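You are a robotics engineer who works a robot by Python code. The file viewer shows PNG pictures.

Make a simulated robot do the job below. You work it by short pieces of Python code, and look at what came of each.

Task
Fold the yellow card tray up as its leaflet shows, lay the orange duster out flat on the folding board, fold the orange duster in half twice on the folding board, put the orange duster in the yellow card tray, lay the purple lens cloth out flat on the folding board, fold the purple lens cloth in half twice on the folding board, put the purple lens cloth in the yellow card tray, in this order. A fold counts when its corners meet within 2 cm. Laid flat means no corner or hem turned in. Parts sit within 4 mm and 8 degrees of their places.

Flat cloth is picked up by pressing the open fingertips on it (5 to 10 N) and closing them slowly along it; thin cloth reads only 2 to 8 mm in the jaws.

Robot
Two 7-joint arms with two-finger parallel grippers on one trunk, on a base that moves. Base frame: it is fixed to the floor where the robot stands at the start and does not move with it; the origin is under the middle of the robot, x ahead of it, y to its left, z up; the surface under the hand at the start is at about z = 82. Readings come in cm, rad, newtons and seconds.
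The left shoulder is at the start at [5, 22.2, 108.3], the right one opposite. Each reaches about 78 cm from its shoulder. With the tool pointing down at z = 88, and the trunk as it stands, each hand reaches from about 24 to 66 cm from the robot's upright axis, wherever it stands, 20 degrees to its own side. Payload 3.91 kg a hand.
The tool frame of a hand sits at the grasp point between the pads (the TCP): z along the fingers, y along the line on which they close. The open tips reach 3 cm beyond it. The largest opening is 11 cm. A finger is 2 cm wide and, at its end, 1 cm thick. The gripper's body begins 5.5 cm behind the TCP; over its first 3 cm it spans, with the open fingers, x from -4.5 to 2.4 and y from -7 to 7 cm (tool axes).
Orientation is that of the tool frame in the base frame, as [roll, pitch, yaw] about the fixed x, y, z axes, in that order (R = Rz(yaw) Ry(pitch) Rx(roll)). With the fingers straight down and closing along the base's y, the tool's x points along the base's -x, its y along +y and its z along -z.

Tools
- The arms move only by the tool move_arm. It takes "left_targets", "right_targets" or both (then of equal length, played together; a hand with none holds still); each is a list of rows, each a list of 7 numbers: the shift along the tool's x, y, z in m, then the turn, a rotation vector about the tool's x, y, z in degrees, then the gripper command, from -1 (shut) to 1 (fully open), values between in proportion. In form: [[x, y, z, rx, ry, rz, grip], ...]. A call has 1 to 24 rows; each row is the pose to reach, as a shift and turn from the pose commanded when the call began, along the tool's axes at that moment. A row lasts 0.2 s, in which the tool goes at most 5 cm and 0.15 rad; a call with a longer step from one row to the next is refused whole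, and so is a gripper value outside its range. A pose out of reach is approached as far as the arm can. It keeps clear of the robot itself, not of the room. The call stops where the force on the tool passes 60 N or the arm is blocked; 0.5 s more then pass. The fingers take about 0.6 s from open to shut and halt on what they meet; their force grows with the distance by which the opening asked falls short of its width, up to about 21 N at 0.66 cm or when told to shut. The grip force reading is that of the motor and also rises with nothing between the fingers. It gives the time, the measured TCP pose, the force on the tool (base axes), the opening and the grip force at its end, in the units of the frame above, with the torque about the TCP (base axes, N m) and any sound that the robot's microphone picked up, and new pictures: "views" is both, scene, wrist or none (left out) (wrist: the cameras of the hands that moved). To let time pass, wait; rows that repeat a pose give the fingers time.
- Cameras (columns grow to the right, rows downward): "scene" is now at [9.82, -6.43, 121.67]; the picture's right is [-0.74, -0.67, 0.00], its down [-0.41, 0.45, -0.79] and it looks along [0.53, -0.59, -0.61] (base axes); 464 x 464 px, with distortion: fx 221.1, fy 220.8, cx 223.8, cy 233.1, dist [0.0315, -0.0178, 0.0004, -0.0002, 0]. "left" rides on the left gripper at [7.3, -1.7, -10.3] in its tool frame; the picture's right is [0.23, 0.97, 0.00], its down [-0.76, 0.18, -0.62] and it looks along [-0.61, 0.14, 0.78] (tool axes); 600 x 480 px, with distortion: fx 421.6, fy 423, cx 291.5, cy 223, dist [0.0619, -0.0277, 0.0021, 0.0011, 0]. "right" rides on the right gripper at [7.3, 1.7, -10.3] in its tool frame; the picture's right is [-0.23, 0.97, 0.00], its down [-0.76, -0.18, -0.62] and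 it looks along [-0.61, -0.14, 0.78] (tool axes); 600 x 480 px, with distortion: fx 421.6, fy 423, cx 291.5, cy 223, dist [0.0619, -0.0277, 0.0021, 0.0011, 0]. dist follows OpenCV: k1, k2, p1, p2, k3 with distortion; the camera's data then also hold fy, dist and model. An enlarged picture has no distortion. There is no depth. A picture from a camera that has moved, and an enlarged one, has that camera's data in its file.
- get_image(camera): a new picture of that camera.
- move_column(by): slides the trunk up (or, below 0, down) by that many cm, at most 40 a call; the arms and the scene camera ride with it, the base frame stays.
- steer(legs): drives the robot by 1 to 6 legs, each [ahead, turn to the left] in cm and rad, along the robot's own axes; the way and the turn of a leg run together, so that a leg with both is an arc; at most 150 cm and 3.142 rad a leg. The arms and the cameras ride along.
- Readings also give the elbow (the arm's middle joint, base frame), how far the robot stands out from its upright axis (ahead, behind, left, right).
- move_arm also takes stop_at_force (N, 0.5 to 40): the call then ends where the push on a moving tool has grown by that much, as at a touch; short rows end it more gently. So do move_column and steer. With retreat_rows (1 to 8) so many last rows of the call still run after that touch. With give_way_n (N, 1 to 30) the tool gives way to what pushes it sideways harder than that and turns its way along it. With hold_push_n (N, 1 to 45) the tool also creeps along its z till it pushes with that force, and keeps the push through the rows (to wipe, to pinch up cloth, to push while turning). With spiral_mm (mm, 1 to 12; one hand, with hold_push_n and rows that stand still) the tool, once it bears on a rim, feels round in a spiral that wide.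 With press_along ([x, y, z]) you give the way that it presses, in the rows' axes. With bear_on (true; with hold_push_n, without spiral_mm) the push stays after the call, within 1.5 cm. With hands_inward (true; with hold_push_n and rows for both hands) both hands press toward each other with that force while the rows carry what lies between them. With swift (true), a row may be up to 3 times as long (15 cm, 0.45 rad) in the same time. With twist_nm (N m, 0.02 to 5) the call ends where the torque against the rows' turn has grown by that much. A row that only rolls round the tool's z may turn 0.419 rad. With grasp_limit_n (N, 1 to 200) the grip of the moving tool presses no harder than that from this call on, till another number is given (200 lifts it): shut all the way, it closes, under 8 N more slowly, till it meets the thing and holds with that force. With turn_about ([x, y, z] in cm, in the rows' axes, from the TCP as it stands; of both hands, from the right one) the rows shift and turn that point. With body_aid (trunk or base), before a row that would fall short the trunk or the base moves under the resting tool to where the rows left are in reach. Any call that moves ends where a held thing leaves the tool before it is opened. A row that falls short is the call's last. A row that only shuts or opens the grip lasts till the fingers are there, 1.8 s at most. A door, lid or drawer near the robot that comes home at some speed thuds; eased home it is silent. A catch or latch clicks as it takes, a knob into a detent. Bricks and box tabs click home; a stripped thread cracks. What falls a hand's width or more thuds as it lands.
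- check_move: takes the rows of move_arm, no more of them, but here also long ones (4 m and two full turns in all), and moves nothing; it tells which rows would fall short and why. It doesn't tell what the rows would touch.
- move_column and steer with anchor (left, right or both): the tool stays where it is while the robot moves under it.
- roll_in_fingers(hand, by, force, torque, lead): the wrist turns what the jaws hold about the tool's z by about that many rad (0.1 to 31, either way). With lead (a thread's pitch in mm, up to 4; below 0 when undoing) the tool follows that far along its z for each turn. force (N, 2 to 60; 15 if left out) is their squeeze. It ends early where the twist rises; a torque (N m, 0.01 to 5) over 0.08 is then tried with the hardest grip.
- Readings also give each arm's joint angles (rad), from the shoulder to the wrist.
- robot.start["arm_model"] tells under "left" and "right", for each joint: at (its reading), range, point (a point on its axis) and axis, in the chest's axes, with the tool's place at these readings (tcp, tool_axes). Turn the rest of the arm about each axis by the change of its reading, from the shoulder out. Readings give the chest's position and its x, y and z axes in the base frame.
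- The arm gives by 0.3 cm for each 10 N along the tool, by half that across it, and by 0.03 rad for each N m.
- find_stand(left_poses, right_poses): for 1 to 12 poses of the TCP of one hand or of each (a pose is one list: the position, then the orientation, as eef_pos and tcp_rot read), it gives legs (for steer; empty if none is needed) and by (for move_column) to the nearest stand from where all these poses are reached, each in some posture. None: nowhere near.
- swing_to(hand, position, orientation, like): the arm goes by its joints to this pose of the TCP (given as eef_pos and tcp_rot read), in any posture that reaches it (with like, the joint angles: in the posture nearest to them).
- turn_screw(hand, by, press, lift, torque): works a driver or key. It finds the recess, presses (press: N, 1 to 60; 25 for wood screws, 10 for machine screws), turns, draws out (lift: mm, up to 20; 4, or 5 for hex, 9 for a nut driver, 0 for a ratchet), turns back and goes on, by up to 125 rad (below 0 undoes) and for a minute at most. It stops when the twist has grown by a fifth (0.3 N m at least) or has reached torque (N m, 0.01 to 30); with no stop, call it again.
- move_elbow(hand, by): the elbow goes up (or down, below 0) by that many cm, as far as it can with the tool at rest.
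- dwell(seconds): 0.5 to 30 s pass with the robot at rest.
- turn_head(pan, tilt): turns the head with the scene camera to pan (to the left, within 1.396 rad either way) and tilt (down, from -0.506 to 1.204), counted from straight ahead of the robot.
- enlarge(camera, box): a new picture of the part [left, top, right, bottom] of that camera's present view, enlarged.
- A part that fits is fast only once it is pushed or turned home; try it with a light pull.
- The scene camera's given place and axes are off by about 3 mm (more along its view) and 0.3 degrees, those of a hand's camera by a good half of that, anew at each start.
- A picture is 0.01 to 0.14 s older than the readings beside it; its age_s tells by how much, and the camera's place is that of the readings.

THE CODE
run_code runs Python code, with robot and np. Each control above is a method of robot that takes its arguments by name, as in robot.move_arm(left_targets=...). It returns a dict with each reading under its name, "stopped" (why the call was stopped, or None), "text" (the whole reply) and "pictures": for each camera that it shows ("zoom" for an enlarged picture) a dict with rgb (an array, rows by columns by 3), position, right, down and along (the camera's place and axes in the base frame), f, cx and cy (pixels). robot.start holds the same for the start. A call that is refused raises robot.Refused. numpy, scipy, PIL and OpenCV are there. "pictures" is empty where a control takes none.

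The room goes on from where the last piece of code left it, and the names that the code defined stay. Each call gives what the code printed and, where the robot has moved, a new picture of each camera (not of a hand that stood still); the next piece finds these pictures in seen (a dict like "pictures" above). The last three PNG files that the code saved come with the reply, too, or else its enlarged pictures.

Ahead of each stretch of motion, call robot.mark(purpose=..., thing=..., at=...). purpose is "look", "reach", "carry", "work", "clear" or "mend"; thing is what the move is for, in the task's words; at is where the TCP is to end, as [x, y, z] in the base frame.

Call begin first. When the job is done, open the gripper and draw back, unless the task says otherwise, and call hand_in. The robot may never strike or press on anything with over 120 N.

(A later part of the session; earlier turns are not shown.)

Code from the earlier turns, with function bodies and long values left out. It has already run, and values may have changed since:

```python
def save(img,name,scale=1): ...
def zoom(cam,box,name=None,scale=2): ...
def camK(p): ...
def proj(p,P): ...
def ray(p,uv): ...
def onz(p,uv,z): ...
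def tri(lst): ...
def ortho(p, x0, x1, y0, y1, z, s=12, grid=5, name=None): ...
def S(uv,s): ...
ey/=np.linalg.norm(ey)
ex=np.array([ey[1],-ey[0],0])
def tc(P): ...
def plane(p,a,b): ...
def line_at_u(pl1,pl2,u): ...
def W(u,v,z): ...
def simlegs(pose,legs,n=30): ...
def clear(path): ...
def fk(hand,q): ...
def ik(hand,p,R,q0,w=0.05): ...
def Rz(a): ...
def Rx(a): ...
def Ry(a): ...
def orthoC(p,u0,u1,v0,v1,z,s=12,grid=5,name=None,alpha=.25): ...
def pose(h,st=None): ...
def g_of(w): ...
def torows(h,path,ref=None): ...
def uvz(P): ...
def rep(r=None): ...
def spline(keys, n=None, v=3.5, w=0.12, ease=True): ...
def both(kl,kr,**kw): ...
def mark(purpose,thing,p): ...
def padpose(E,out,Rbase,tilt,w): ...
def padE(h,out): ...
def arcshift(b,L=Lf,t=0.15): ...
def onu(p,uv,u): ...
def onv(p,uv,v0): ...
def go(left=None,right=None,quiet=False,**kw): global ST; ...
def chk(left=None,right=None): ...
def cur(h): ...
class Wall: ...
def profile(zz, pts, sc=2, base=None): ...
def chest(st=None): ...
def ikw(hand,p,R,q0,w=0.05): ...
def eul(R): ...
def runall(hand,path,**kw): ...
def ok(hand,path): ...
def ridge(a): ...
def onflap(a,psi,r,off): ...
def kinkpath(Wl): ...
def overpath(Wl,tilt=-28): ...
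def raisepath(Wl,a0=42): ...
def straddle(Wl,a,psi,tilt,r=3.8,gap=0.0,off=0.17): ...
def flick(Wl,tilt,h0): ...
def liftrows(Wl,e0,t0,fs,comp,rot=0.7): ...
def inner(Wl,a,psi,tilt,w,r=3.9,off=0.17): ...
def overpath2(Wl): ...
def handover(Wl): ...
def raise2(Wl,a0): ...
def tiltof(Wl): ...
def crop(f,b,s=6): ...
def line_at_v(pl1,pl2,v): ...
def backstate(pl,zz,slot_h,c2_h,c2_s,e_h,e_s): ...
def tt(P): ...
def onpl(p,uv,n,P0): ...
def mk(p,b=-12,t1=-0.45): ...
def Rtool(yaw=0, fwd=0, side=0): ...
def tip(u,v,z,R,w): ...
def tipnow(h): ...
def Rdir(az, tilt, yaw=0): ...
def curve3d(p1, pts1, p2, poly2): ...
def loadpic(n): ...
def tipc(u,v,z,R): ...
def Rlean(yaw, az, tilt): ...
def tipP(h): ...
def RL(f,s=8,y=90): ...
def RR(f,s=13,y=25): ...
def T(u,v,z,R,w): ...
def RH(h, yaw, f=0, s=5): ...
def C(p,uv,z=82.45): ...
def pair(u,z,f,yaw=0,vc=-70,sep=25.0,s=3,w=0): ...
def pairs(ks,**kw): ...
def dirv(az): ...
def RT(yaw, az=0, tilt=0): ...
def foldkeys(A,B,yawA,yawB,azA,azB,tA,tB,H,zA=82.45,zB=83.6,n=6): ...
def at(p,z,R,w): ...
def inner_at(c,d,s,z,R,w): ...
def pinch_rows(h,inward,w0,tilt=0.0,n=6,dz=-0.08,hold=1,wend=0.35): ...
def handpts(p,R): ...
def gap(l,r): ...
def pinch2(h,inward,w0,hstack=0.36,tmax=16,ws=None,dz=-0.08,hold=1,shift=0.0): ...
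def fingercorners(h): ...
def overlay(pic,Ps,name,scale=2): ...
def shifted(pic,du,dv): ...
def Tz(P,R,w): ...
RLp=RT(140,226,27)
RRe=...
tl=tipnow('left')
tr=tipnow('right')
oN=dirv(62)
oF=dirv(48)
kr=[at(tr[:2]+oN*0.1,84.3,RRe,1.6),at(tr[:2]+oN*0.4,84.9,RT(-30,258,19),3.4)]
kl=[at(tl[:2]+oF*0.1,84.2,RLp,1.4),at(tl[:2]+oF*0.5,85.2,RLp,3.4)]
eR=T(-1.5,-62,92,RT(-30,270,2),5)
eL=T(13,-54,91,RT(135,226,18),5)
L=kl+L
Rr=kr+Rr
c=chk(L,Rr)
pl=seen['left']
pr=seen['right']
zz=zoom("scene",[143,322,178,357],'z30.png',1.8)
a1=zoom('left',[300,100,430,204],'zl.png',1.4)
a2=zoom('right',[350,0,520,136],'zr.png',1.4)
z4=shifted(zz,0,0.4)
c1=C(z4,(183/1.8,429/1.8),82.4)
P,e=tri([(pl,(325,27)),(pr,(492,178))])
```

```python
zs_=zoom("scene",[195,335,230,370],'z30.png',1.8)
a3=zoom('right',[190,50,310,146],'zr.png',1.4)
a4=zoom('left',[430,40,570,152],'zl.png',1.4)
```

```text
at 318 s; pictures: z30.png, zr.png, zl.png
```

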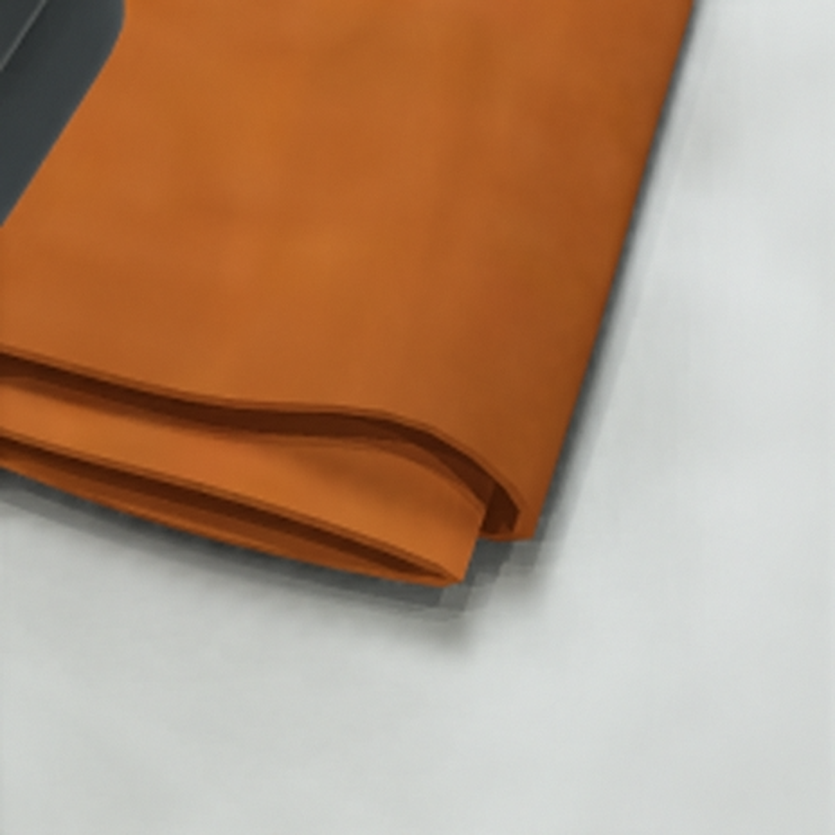

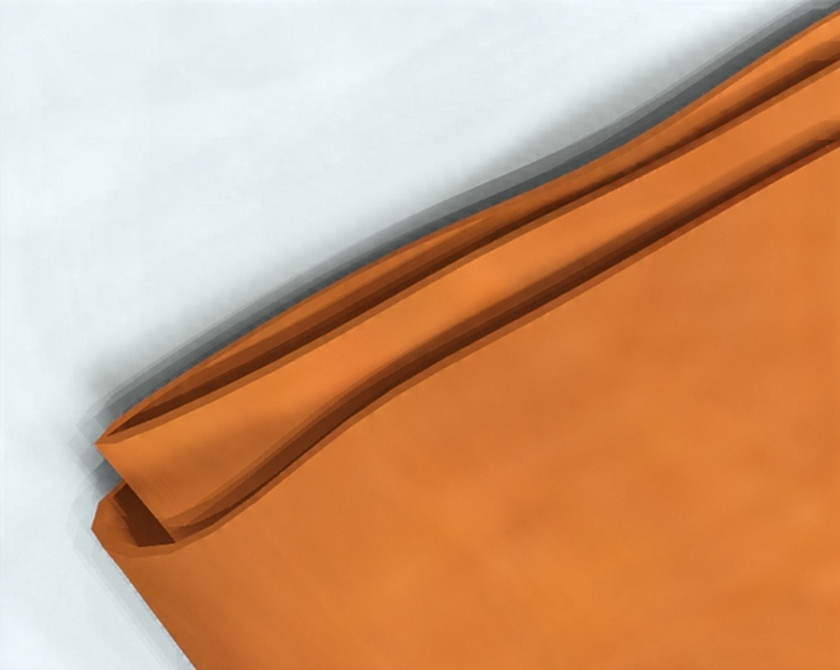

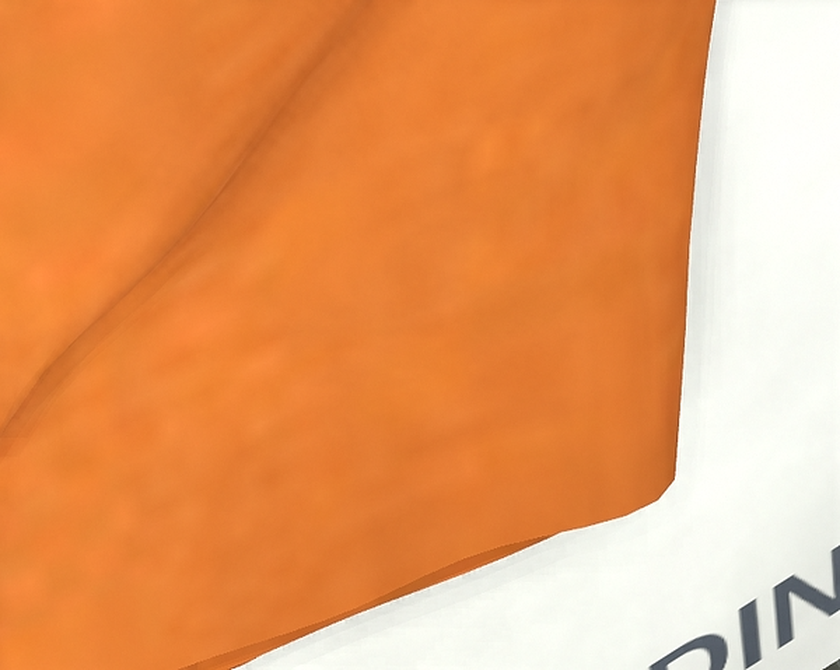

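```python
O1=np.array([0.8,-54.9]); av=np.array([0.259,0.966]); bv=np.array([0.966,-0.259])
RP=RT(-15,0,0)
def B(a_,b_,z,R,w): return at(O1+av*a_+bv*b_,z,R,w)
Rr=spline([cur('right'),B(-8.9,2.0,87.5,RP,5.0),B(-8.8,2.0,85.6,RP,5.0)],v=2.2)
print([float(round(gap(cur('left'),r_),1)) for r_ in Rr]); c=chk(None,Rr+[B(-7.9,2,82.8,RP,5.5)])
if 'every row' in c['text']:
    mark('work','orange duster',B(-7.9,2,82.9,RP,5.5)[0])
    r=go(right=Rr,views='wrist'); pr=r['pictures']['right']
    a2=zoom('right',[330,20,530,180],'zr.png',1.4)
```

```text
[4.5, 4.5, 4.7, 4.7, 4.7]
every row is in reach
t 319.6 stopped None
  left uvz [ 13.58 -53.37  93.84] rot [  8.3  20.8 133.9] F [-0.3  0.  -0.4] T [-0.01  0.02 -0.02] open 4.99 gf 0.1
  right uvz [  0.78 -63.95  88.34] rot [  0.1  -0.2 -15.1] F [ 0.  -0.1  0.2] T [-0.01  0.01  0.  ] open 5.04 gf 0.1
   ["right joints allow a turn about the tool's z of: [4.363, -1.92]"]
at 320 s; pictures: scene, right, zr.png
```

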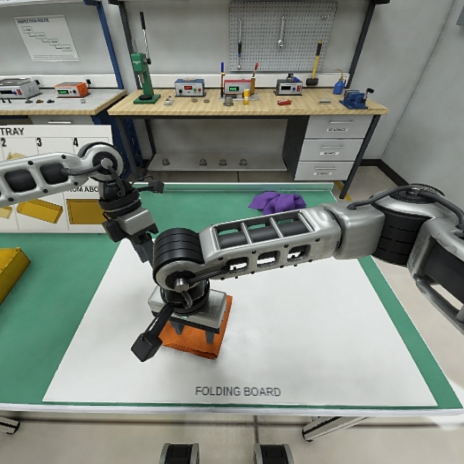

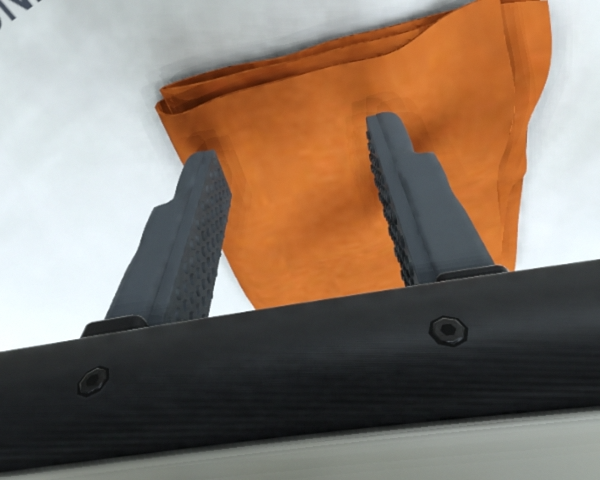

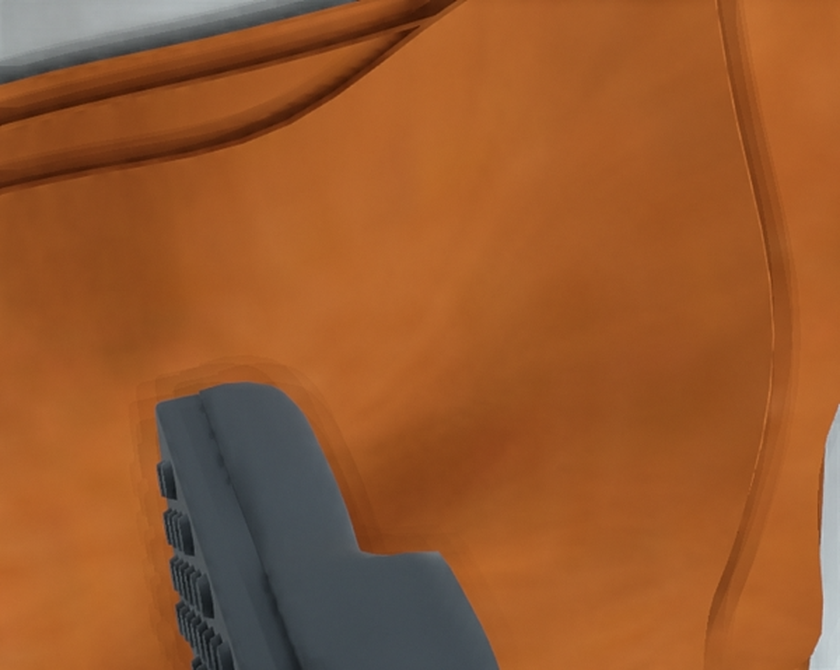

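```python
def pat(b_):
    rows=[B(-8.65,b_,84.6,RP,5.0),B(-8.3,b_,83.9,RP,5.4),B(-8.0,b_,83.3,RP,5.8),B(-7.9,b_,82.75,RP,5.8),B(-7.9,b_,82.75,RP,5.8)]
    r=go(right=rows,stop_at_force=9,quiet=True); print(r['stopped'],tipnow('right'),r['right_wrist_force'])
    return r
r=pat(2.0)
Rr=spline([cur('right'),B(-7.9,2.6,85.8,RP,5.6),B(-8.6,5.6,86.3,RP,5.2),B(-8.8,6.5,85.6,RP,5.0)],v=2.2)
print([float(round(gap(cur('left'),r_),1)) for r_ in Rr+[B(-7.9,6.5,82.75,RP,5.8)]])
r=go(right=Rr[:4],views='both')
zz=zoom("scene",[135,300,235,400],'z30.png',2)
```

```text
None [  0.89 -63.11  82.82] [-1.1, -2.5, 7.6]
[4.3, 3.8, 3.4, 3.0, 2.6, 2.4, 2.8]
t 322.5 stopped None
  left uvz [ 13.59 -53.37  93.84] rot [  8.3  20.8 133.9] F [-0.4 -0.3  0.9] T [-0.01  0.02  0.02] open 4.99 gf 0.1
  right uvz [  3.26 -64.26  89.18] rot [  0.3   0.1 -15. ] F [-0.1 -0.  -0.6] T [-0.04  0.01 -0.01] open 5.35 gf 0.1
   ["right joints allow a turn about the tool's z of: [4.363, -1.745]"]
at 323 s; pictures: scene, right, z30.png
```

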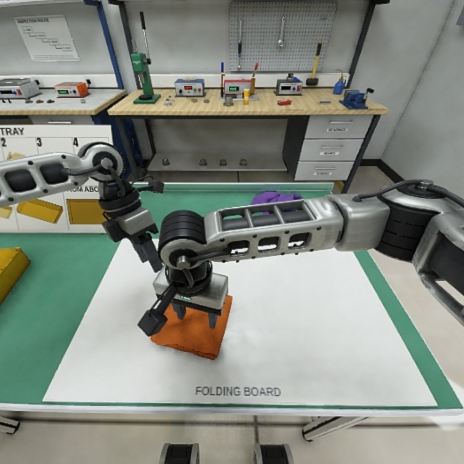

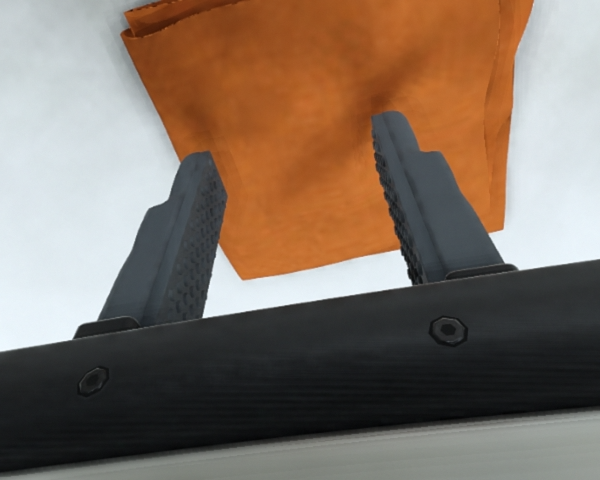

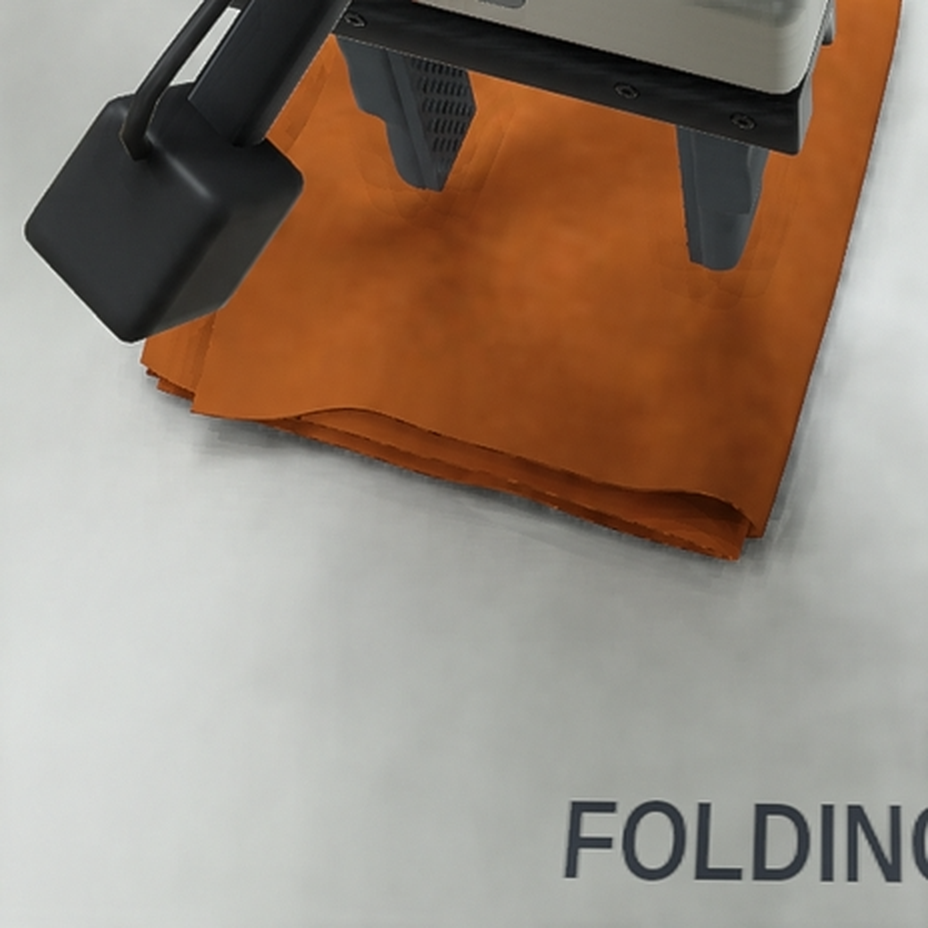

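```python
zz=zoom("scene",[143,322,178,357],'z30.png',1.8)
a1=zoom('left',[280,0,580,240],'zl.png',1.5)
```

```text
at 323 s; pictures: z30.png, zl.png
```

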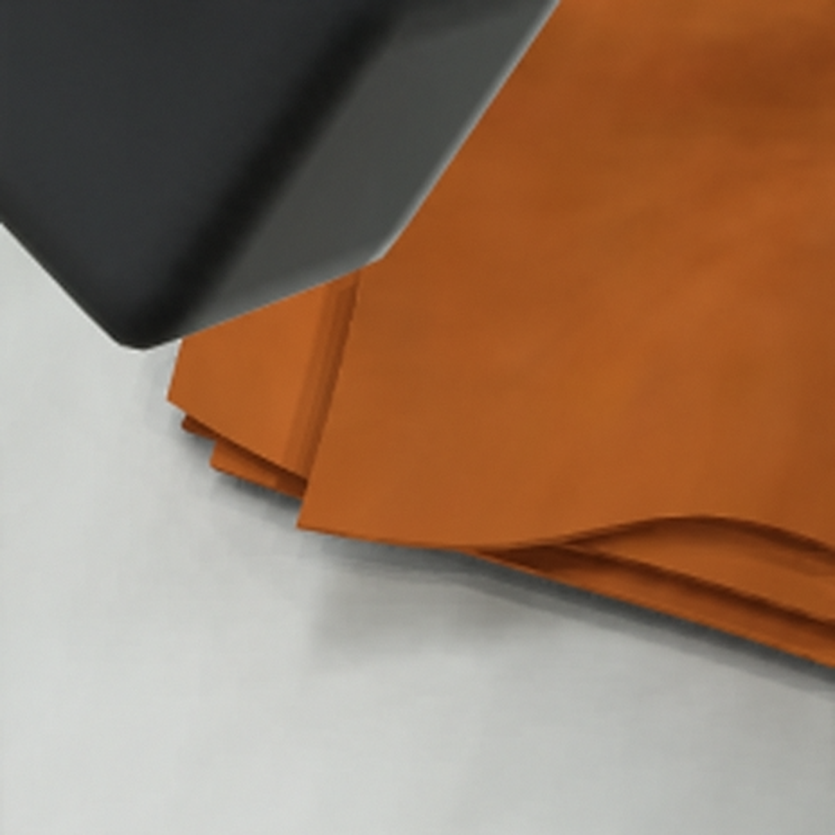

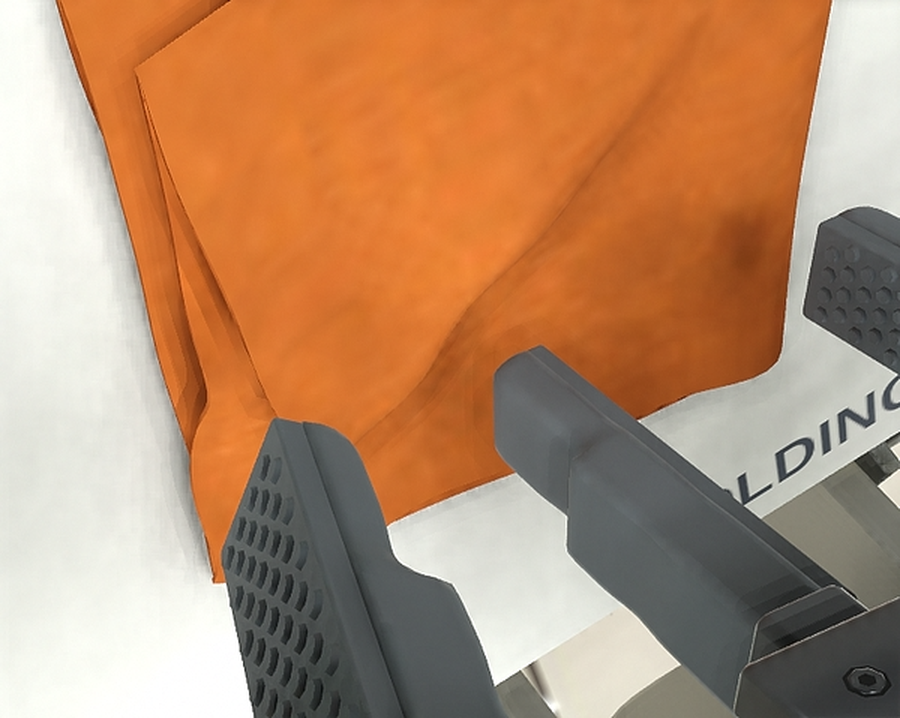

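```python
p,R,g=cur('left')
mark('look','orange duster',p)
r=go(left=[(p,R,g_of(8.5))],views='wrist',quiet=True)
a1=zoom('left',[320,130,440,226],'zl.png',1.5)
```

```text
at 323 s; pictures: scene, left, zl.png
```

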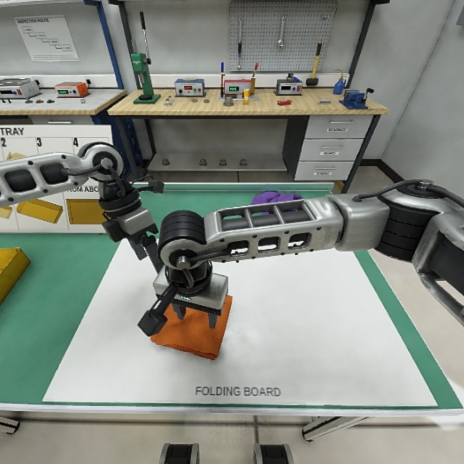

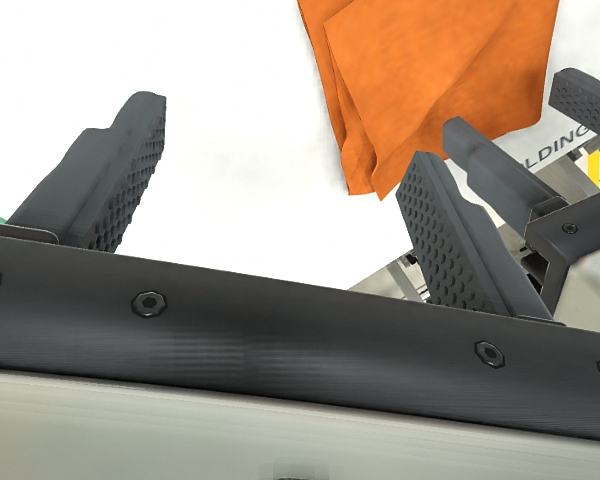

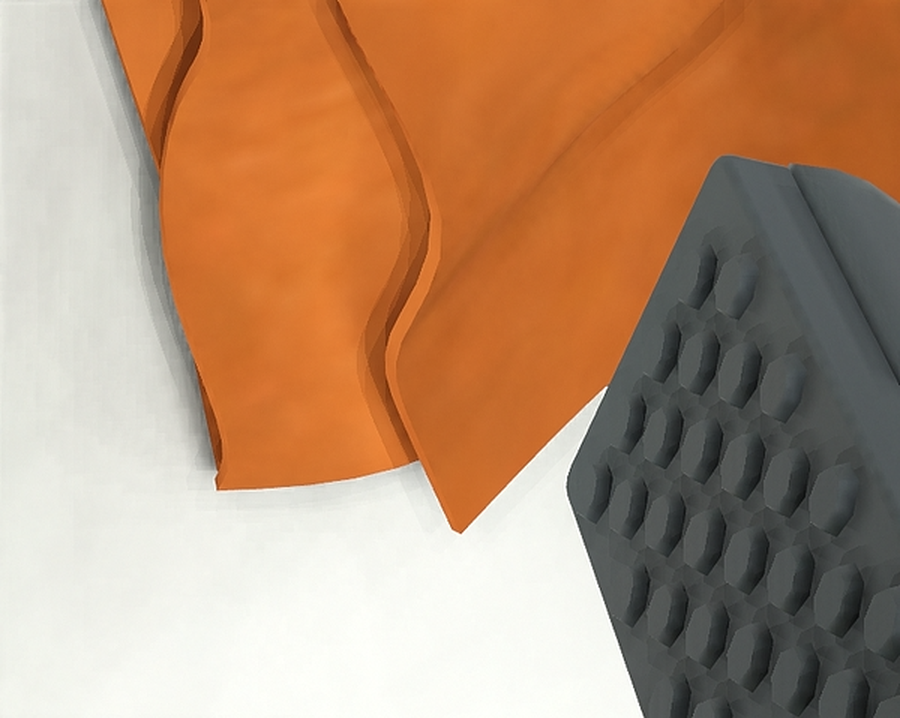

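```python
z4=shifted(zz,0,0.4)
def t3(A,a_,sa,Bp,b_,sb):
    P,e=tri([(A,(a_[0]/sa,a_[1]/sa)),(Bp,(b_[0]/sb,b_[1]/sb))]); return uvz(P),round(float(e[0]),2)
c4,e4=t3(a1,(459,533),1.5,z4,(298,526),1.8);c3,e3=t3(a1,(217,490),1.5,z4,(167,401),1.8);c1,e1=t3(a1,(216,470),1.5,z4,(181,428),1.8)
print(c4,e4,c3,e3,c1,e1)
print(c4-c3,np.linalg.norm(c4-c3),c4-c1,np.linalg.norm(c4-c1))
print(uvz(a1['position']))
```

```text
[ -0.36 -56.25  83.4 ] 0.08 [  0.97 -54.65  82.51] 0.09 [  0.88 -54.73  82.2 ] 0.08
[-1.33 -1.6   0.89] 2.2629626598775343 [-1.24 -1.52  1.2 ] 2.299565176288773
[ 22.   -55.02 103.13]
at 323 s; pictures: none, as the robot has not moved
```

```python
b1=zoom('right',[100,0,220,96],'zr.png',1.4)
b2=zoom('right',[200,220,320,316],'zr2.png',1.0)
s1=zoom("scene",[190,285,270,365],'z30.png',2)
```

```text
at 323 s; pictures: zr.png, zr2.png, z30.png
```

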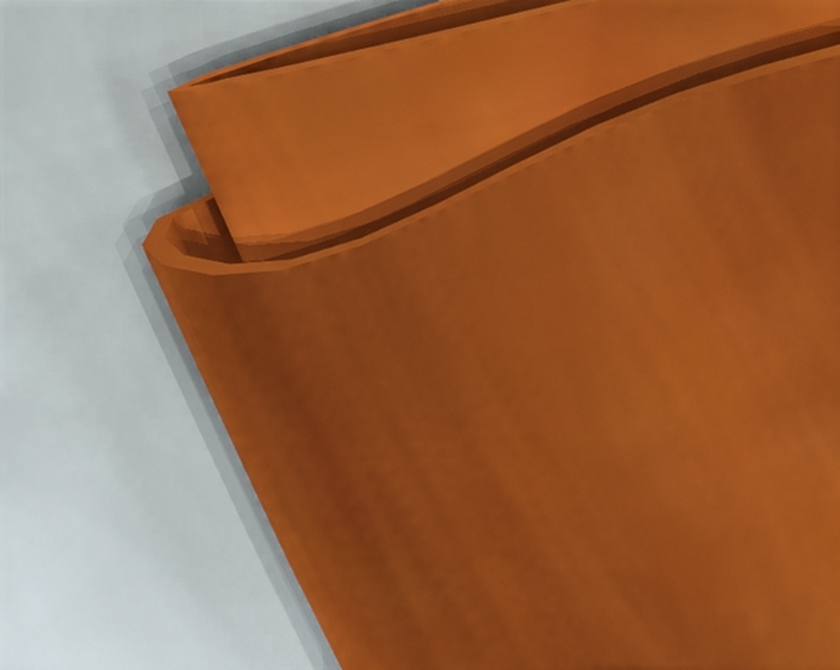

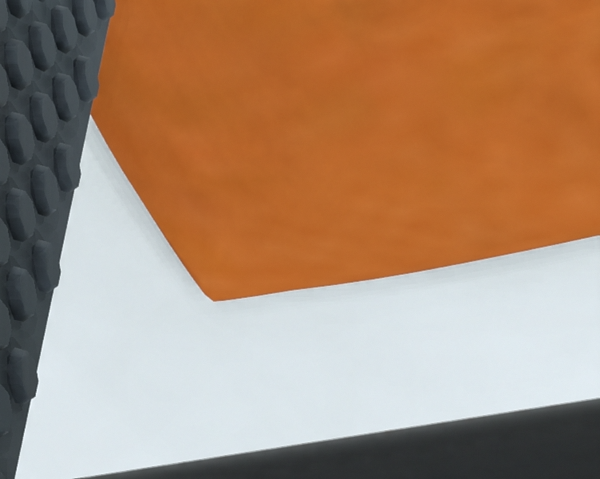

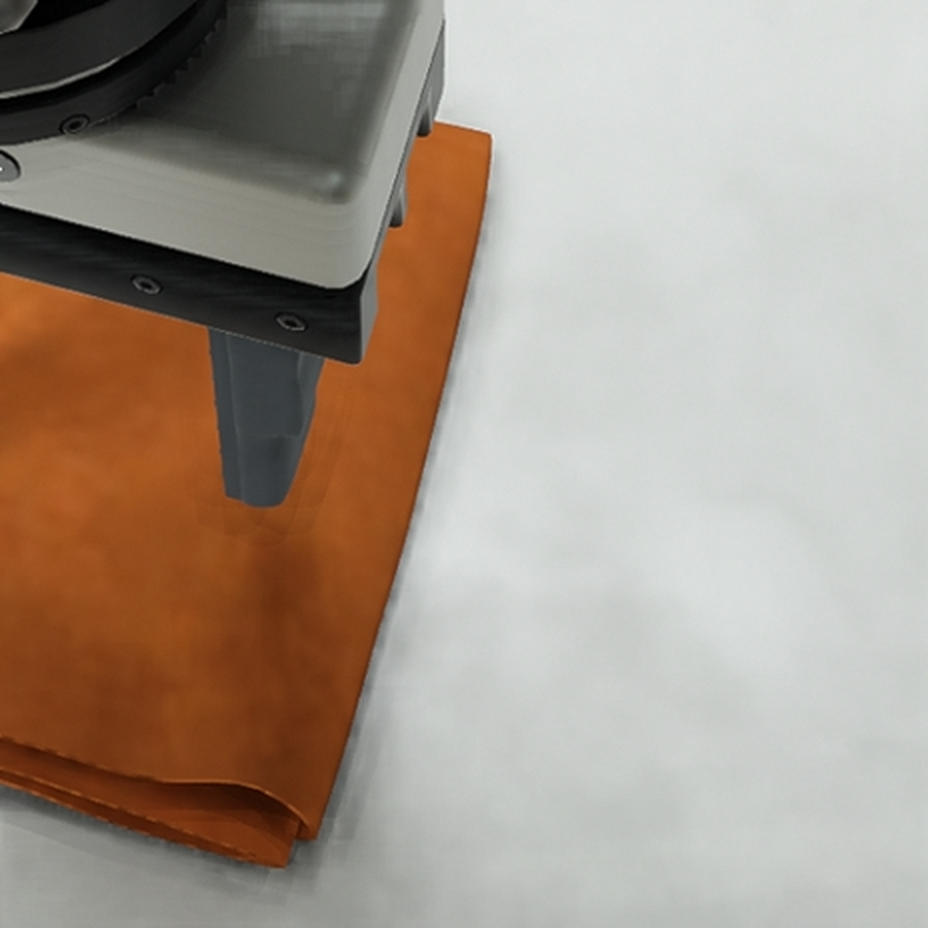

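```python
s1s=shifted(s1,0,0.42)
print('inner crease',t3(b1,(169,91),1.4,s1s,(286,867),2))
print('outer crease',t3(b1,(152,225),1.4,s1s,(316,838),2))
print('far end',t3(b2,(212,300),1.0,s1s,(490,133),2))
pl=seen['left']
print('outer crease L/R',t3(b1,(143,243),1.4,pl,(542,119),1))
prof=[(300,820),(280,798),(250,786),(200,782),(150,780),(90,760),(0,736)]
polyL=[(542,119),(538,124),(520,129),(500,136),(480,143),(460,152),(440,160),(420,168),(400,183),(381,199)]
print(curve3d(s1s,[(x/2,y/2) for x,y in prof],pl,polyL))
```

```text
inner crease (array([ -2.88, -67.72,  82.39]), 0.06)
outer crease (array([ -2.44, -68.22,  82.44]), 0.03)
far end (array([ 10.75, -71.38,  82.43]), 0.18)
outer crease L/R (array([ -2.46, -67.92,  83.28]), 0.0)
[[ -2.42 -67.99  83.3    1.7 ]
 [ -2.17 -67.67  83.55   0.  ]
 [ -2.06 -67.19  83.75   0.2 ]
 [ -1.91 -66.36  83.5    0.4 ]
 [ -1.8  -65.53  83.25   0.2 ]
 [ -1.48 -64.51  83.2    0.1 ]
 [ -1.09 -62.99  83.15   0.4 ]]
at 323 s; pictures: none, as the robot has not moved
```

```python
AP=np.array([10.65,-71.25]); dA=dirv(120); w0=5.0
RA=RT(30,120,7.3)
HL=inner_at(AP,dA,3.3,86.6,RA,w0)
kl=[cur('left'),T(14,-56,92,RT(105,226,10),7),T(12.5,-65,91,RT(55,120,3),5.5),HL]
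kr=[cur('right'),T(3.5,-70,90,RT(-18,0,0),5),T(9,-86,96,RT(-25,0,8),5),T(15,-95,99,RT(-30,0,15),5)]
L,Rr=both(kl,kr,w=0.135)
print(len(L),[float(round(gap(l,r_),1)) for l,r_ in zip(L,Rr)]); c=chk(L,Rr)
if 'every row' in c['text']:
    mark('mend','orange duster',HL[0])
    r=go(left=L,right=Rr,views='both')
    z3=zoom("scene",[135,250,275,390],'z3.png',2)
```

```text
18 [3.5, 4.0, 4.4, 5.2, 6.6, 5.8, 5.1, 5.3, 5.6, 5.9, 6.2, 5.7, 5.1, 5.6, 7.2, 7.3, 8.0, 8.4]
every row is in reach
t 327.2 stopped None
  left uvz [ 10.41 -70.88  89.45] rot [ 7.2  1.4 29.9] F [-0.8 -0.8  0.7] T [ 0.03 -0.    0.03] open 5.08 gf 0.1
  right uvz [ 14.38 -95.15 101.75] rot [  4.3 -14.6 -29.7] F [-0.5 -0.1 -0.1] T [0.01 0.   0.01] open 5.0 gf 0.1
   ["left joints allow a turn about the tool's z of: [1.745, -4.189]", "right joints allow a turn about the tool's z of: [4.712, -1.222]"]
at 327 s; pictures: scene, right, left, z3.png
```

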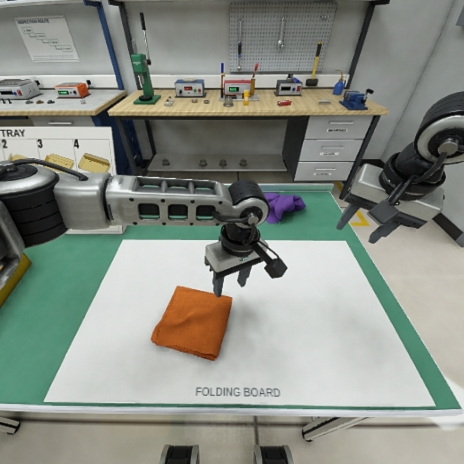

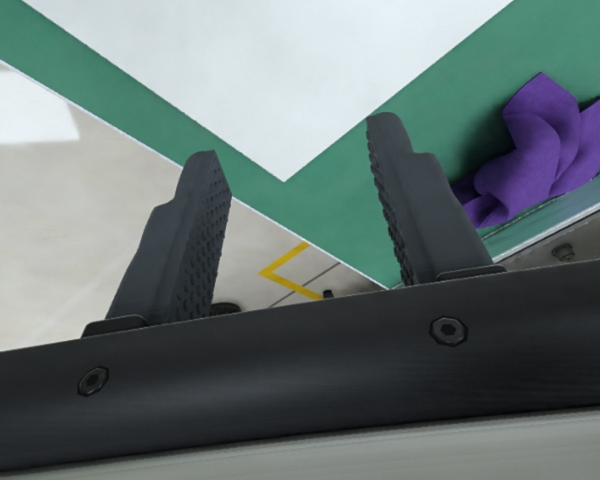

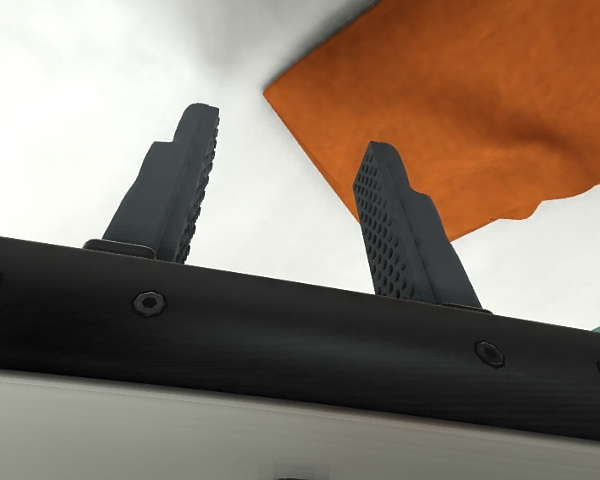

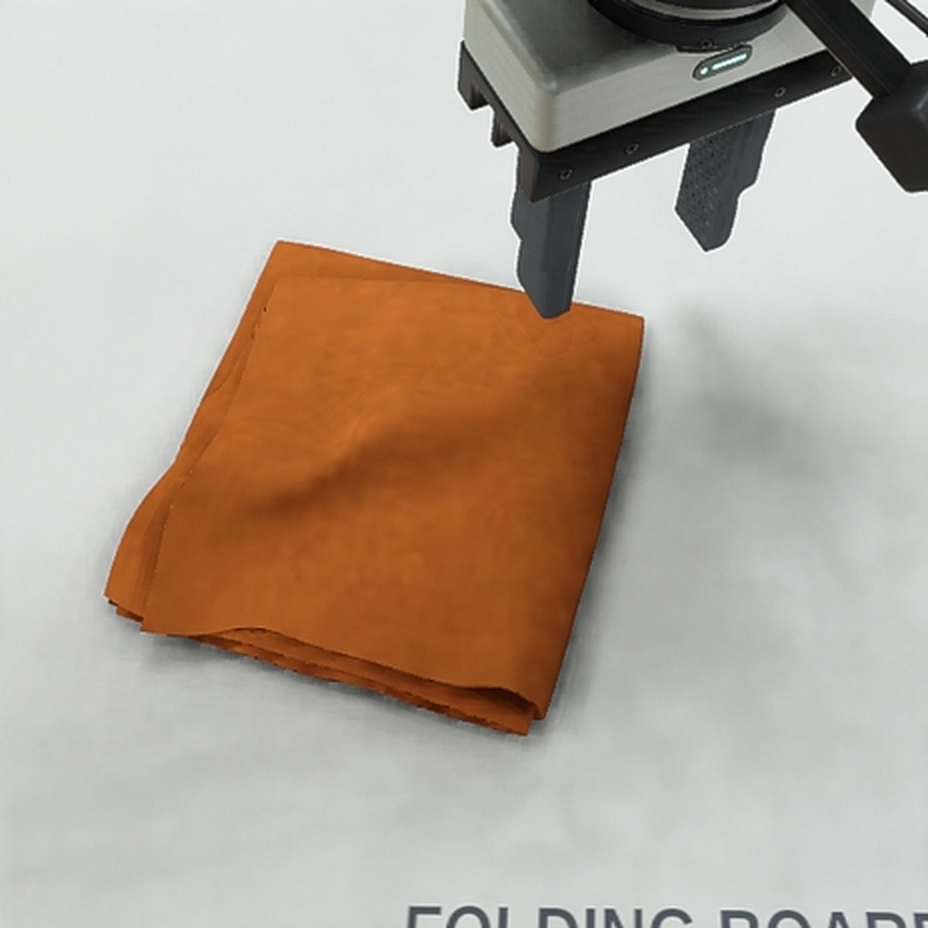

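```python
pl=seen['left'];pr_purple1=seen['right']
ap,e=t3(pl,(263,93),1,shifted(z3,0,0.42),(644,317),2); print(ap,e,C(pl,(263,93),82.6),C(pl,(263,93),83.4))
zap=min(max(ap[2],82.6),83.6)
AP=C(pl,(263,93),zap)[:2]
PL=inner_at(AP,dA,3.3,83.2,RA,w0)
L=spline([cur('left'),PL],v=1.5)
r=go(left=L,quiet=True)
r=go(left=[L[-1]]*3,hold_push_n=6,views='wrist'); print(tipnow('left'))
a1=zoom('left',[170,60,430,268],'zl.png',1.4)
```

```text
[ 10.43 -71.46  82.57] 0.02 [ 10.4  -71.48  82.6 ] [ 10.18 -71.75  83.4 ]
t 329.2 stopped None
  left uvz [ 10.3  -71.06  85.74] rot [ 6.8  1.3 30. ] F [-1.1 -0.2  5.6] T [-0.17 -0.04  0.02] open 5.04 gf 0.1
  right uvz [ 14.35 -95.12 101.74] rot [  4.3 -14.7 -29.8] F [ 0.3 -0.   1. ] T [ 0.01 -0.01  0.01] open 5.0 gf 0.1
   ["left joints allow a turn about the tool's z of: [1.745, -4.363]"]
[ 10.14 -70.74  82.76]
at 329 s; pictures: scene, left, zl.png
```

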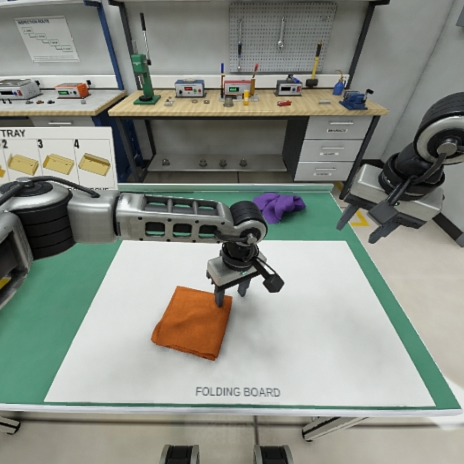

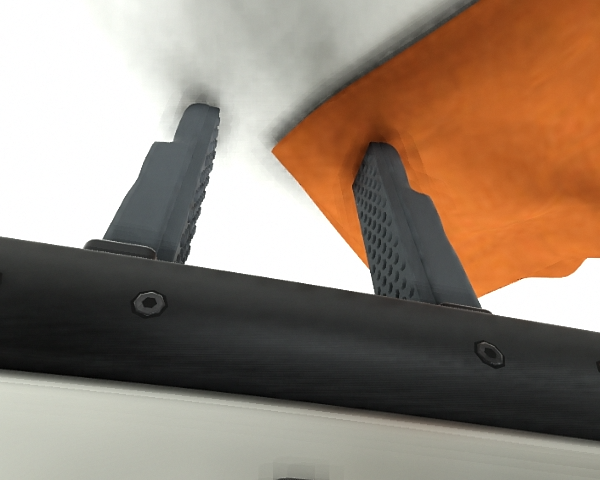

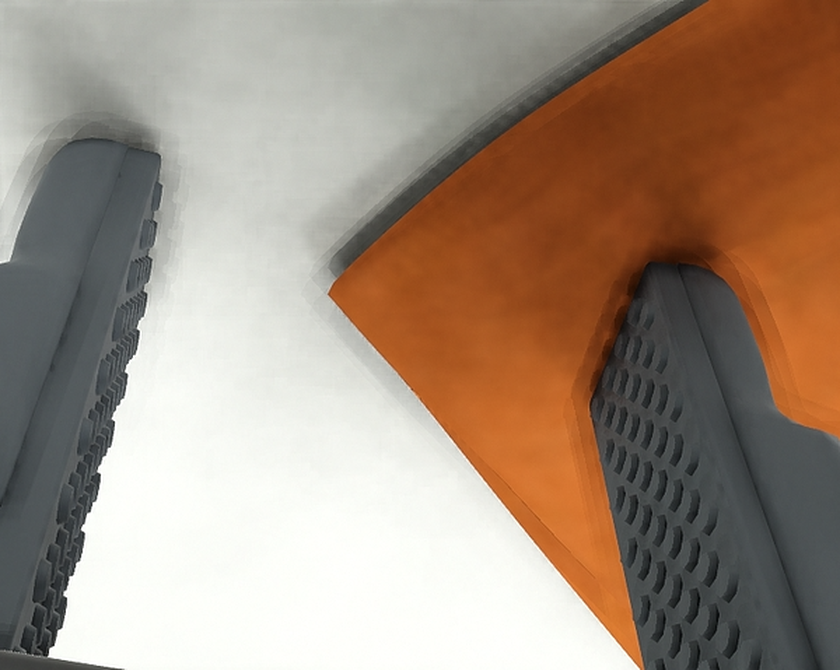

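```python
def pinch3(h,inward,w0,ws,zin,shift=0.0,zb=82.3):
    # inner pad edge stays in place; it sinks with the closing until it is at zin
    p,R=pose(h)[:2]
    d=inward[0]*ex+inward[1]*ey; d=np.array([d[0],d[1],0.]); d/=np.linalg.norm(d)
    sg=np.sign(R[:,1]@d); s_=R[:,2]@d
    Pin=p+R@np.array([0,sg*w0/2,3.0]); rows=[]
    for i,w in enumerate(ws):
        Q=Pin+d*shift*(i+1)/len(ws); Q[2]=min(Pin[2],max(zin,Pin[2]-(w0-w)*s_))
        rows.append((Q-R@np.array([0,sg*w/2,3.0]),R,g_of(w) if i<len(ws)-1 else -1.0))
    return rows
L=pinch3('left',dA,5.04,[4.2,3.4,2.7,2.0,1.3,0.6],82.85,shift=0.25)
r=go(left=L,views='wrist',grasp_limit_n=200); print(tipnow('left'))
a1=zoom('left',[200,50,400,210],'zl.png',1.4)
z3=zoom("scene",[135,250,275,390],'z3.png',2)
```

```text
t 331.1 stopped None
  left uvz [  8.87 -68.87  85.54] rot [ 7.2  1.3 29.9] F [ 0.8 -0.9  2.5] T [-0.04 -0.03  0.03] open 0.2 gf 0.4
  right uvz [ 14.38 -95.13 101.72] rot [  4.3 -14.6 -29.8] F [ 0.2 -0.8  0. ] T [-0.02 -0.   -0.01] open 5.0 gf 0.1
   ["left joints allow a turn about the tool's z of: [1.745, -4.363]"]
[  8.7  -68.53  82.56]
at 331 s; pictures: scene, left, zl.png, z3.png
```

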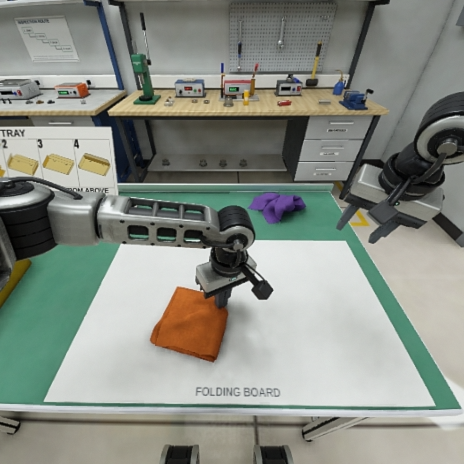

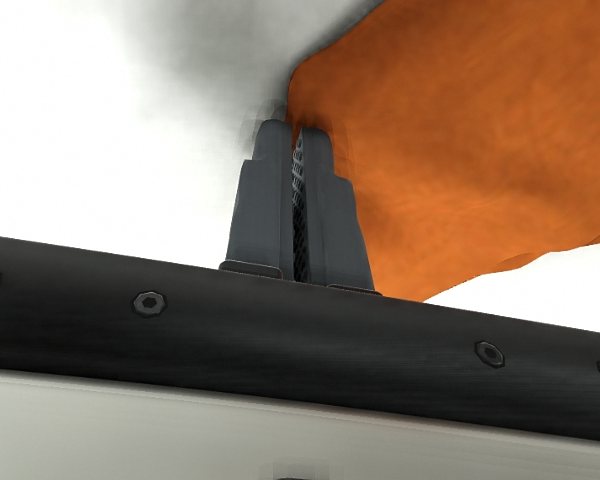

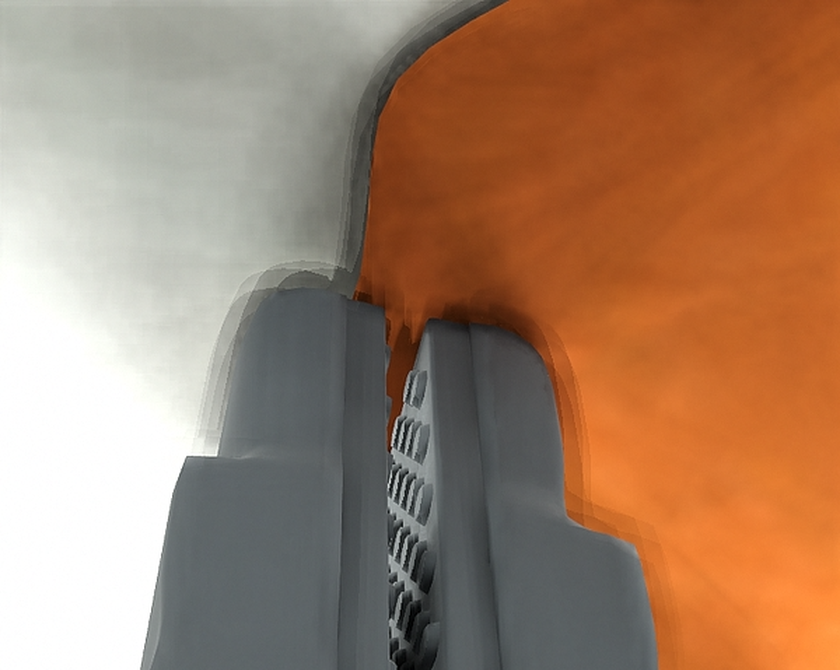

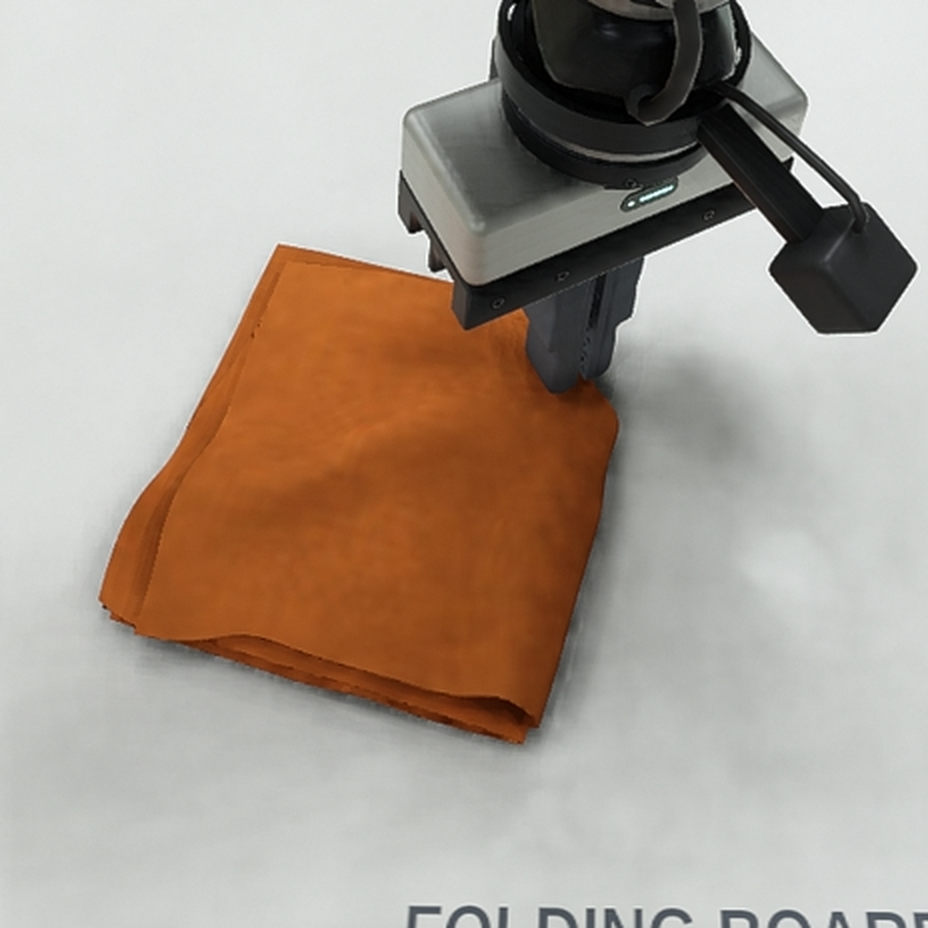

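```python
t=tipnow('left')
L=spline([cur('left'),T(t[0]+0.2,t[1]-0.4,83.6,RA,0),T(t[0]+0.4,t[1]-1,85.6,RA,0)],v=1.0)
r=go(left=L,views='wrist'); print(tipnow('left'))
a1=zoom('left',[200,50,400,210],'zl.png',1.4)
z3=zoom("scene",[135,250,275,390],'z3.png',2)
```

```text
t 332.6 stopped None
  left uvz [  9.1  -69.81  88.28] rot [ 7.4  1.7 29.9] F [0.9 1.1 0.1] T [-0.04  0.01 -0.04] open 0.0 gf 16.4
  right uvz [ 14.39 -95.13 101.71] rot [  4.3 -14.6 -29.8] F [ 0.1 -1.3 -0.4] T [0.04 0.01 0.  ] open 5.0 gf 0.0
   ["left joints allow a turn about the tool's z of: [1.745, -4.189]"]
[  8.92 -69.46  85.31]
at 333 s; pictures: scene, left, zl.png, z3.png
```

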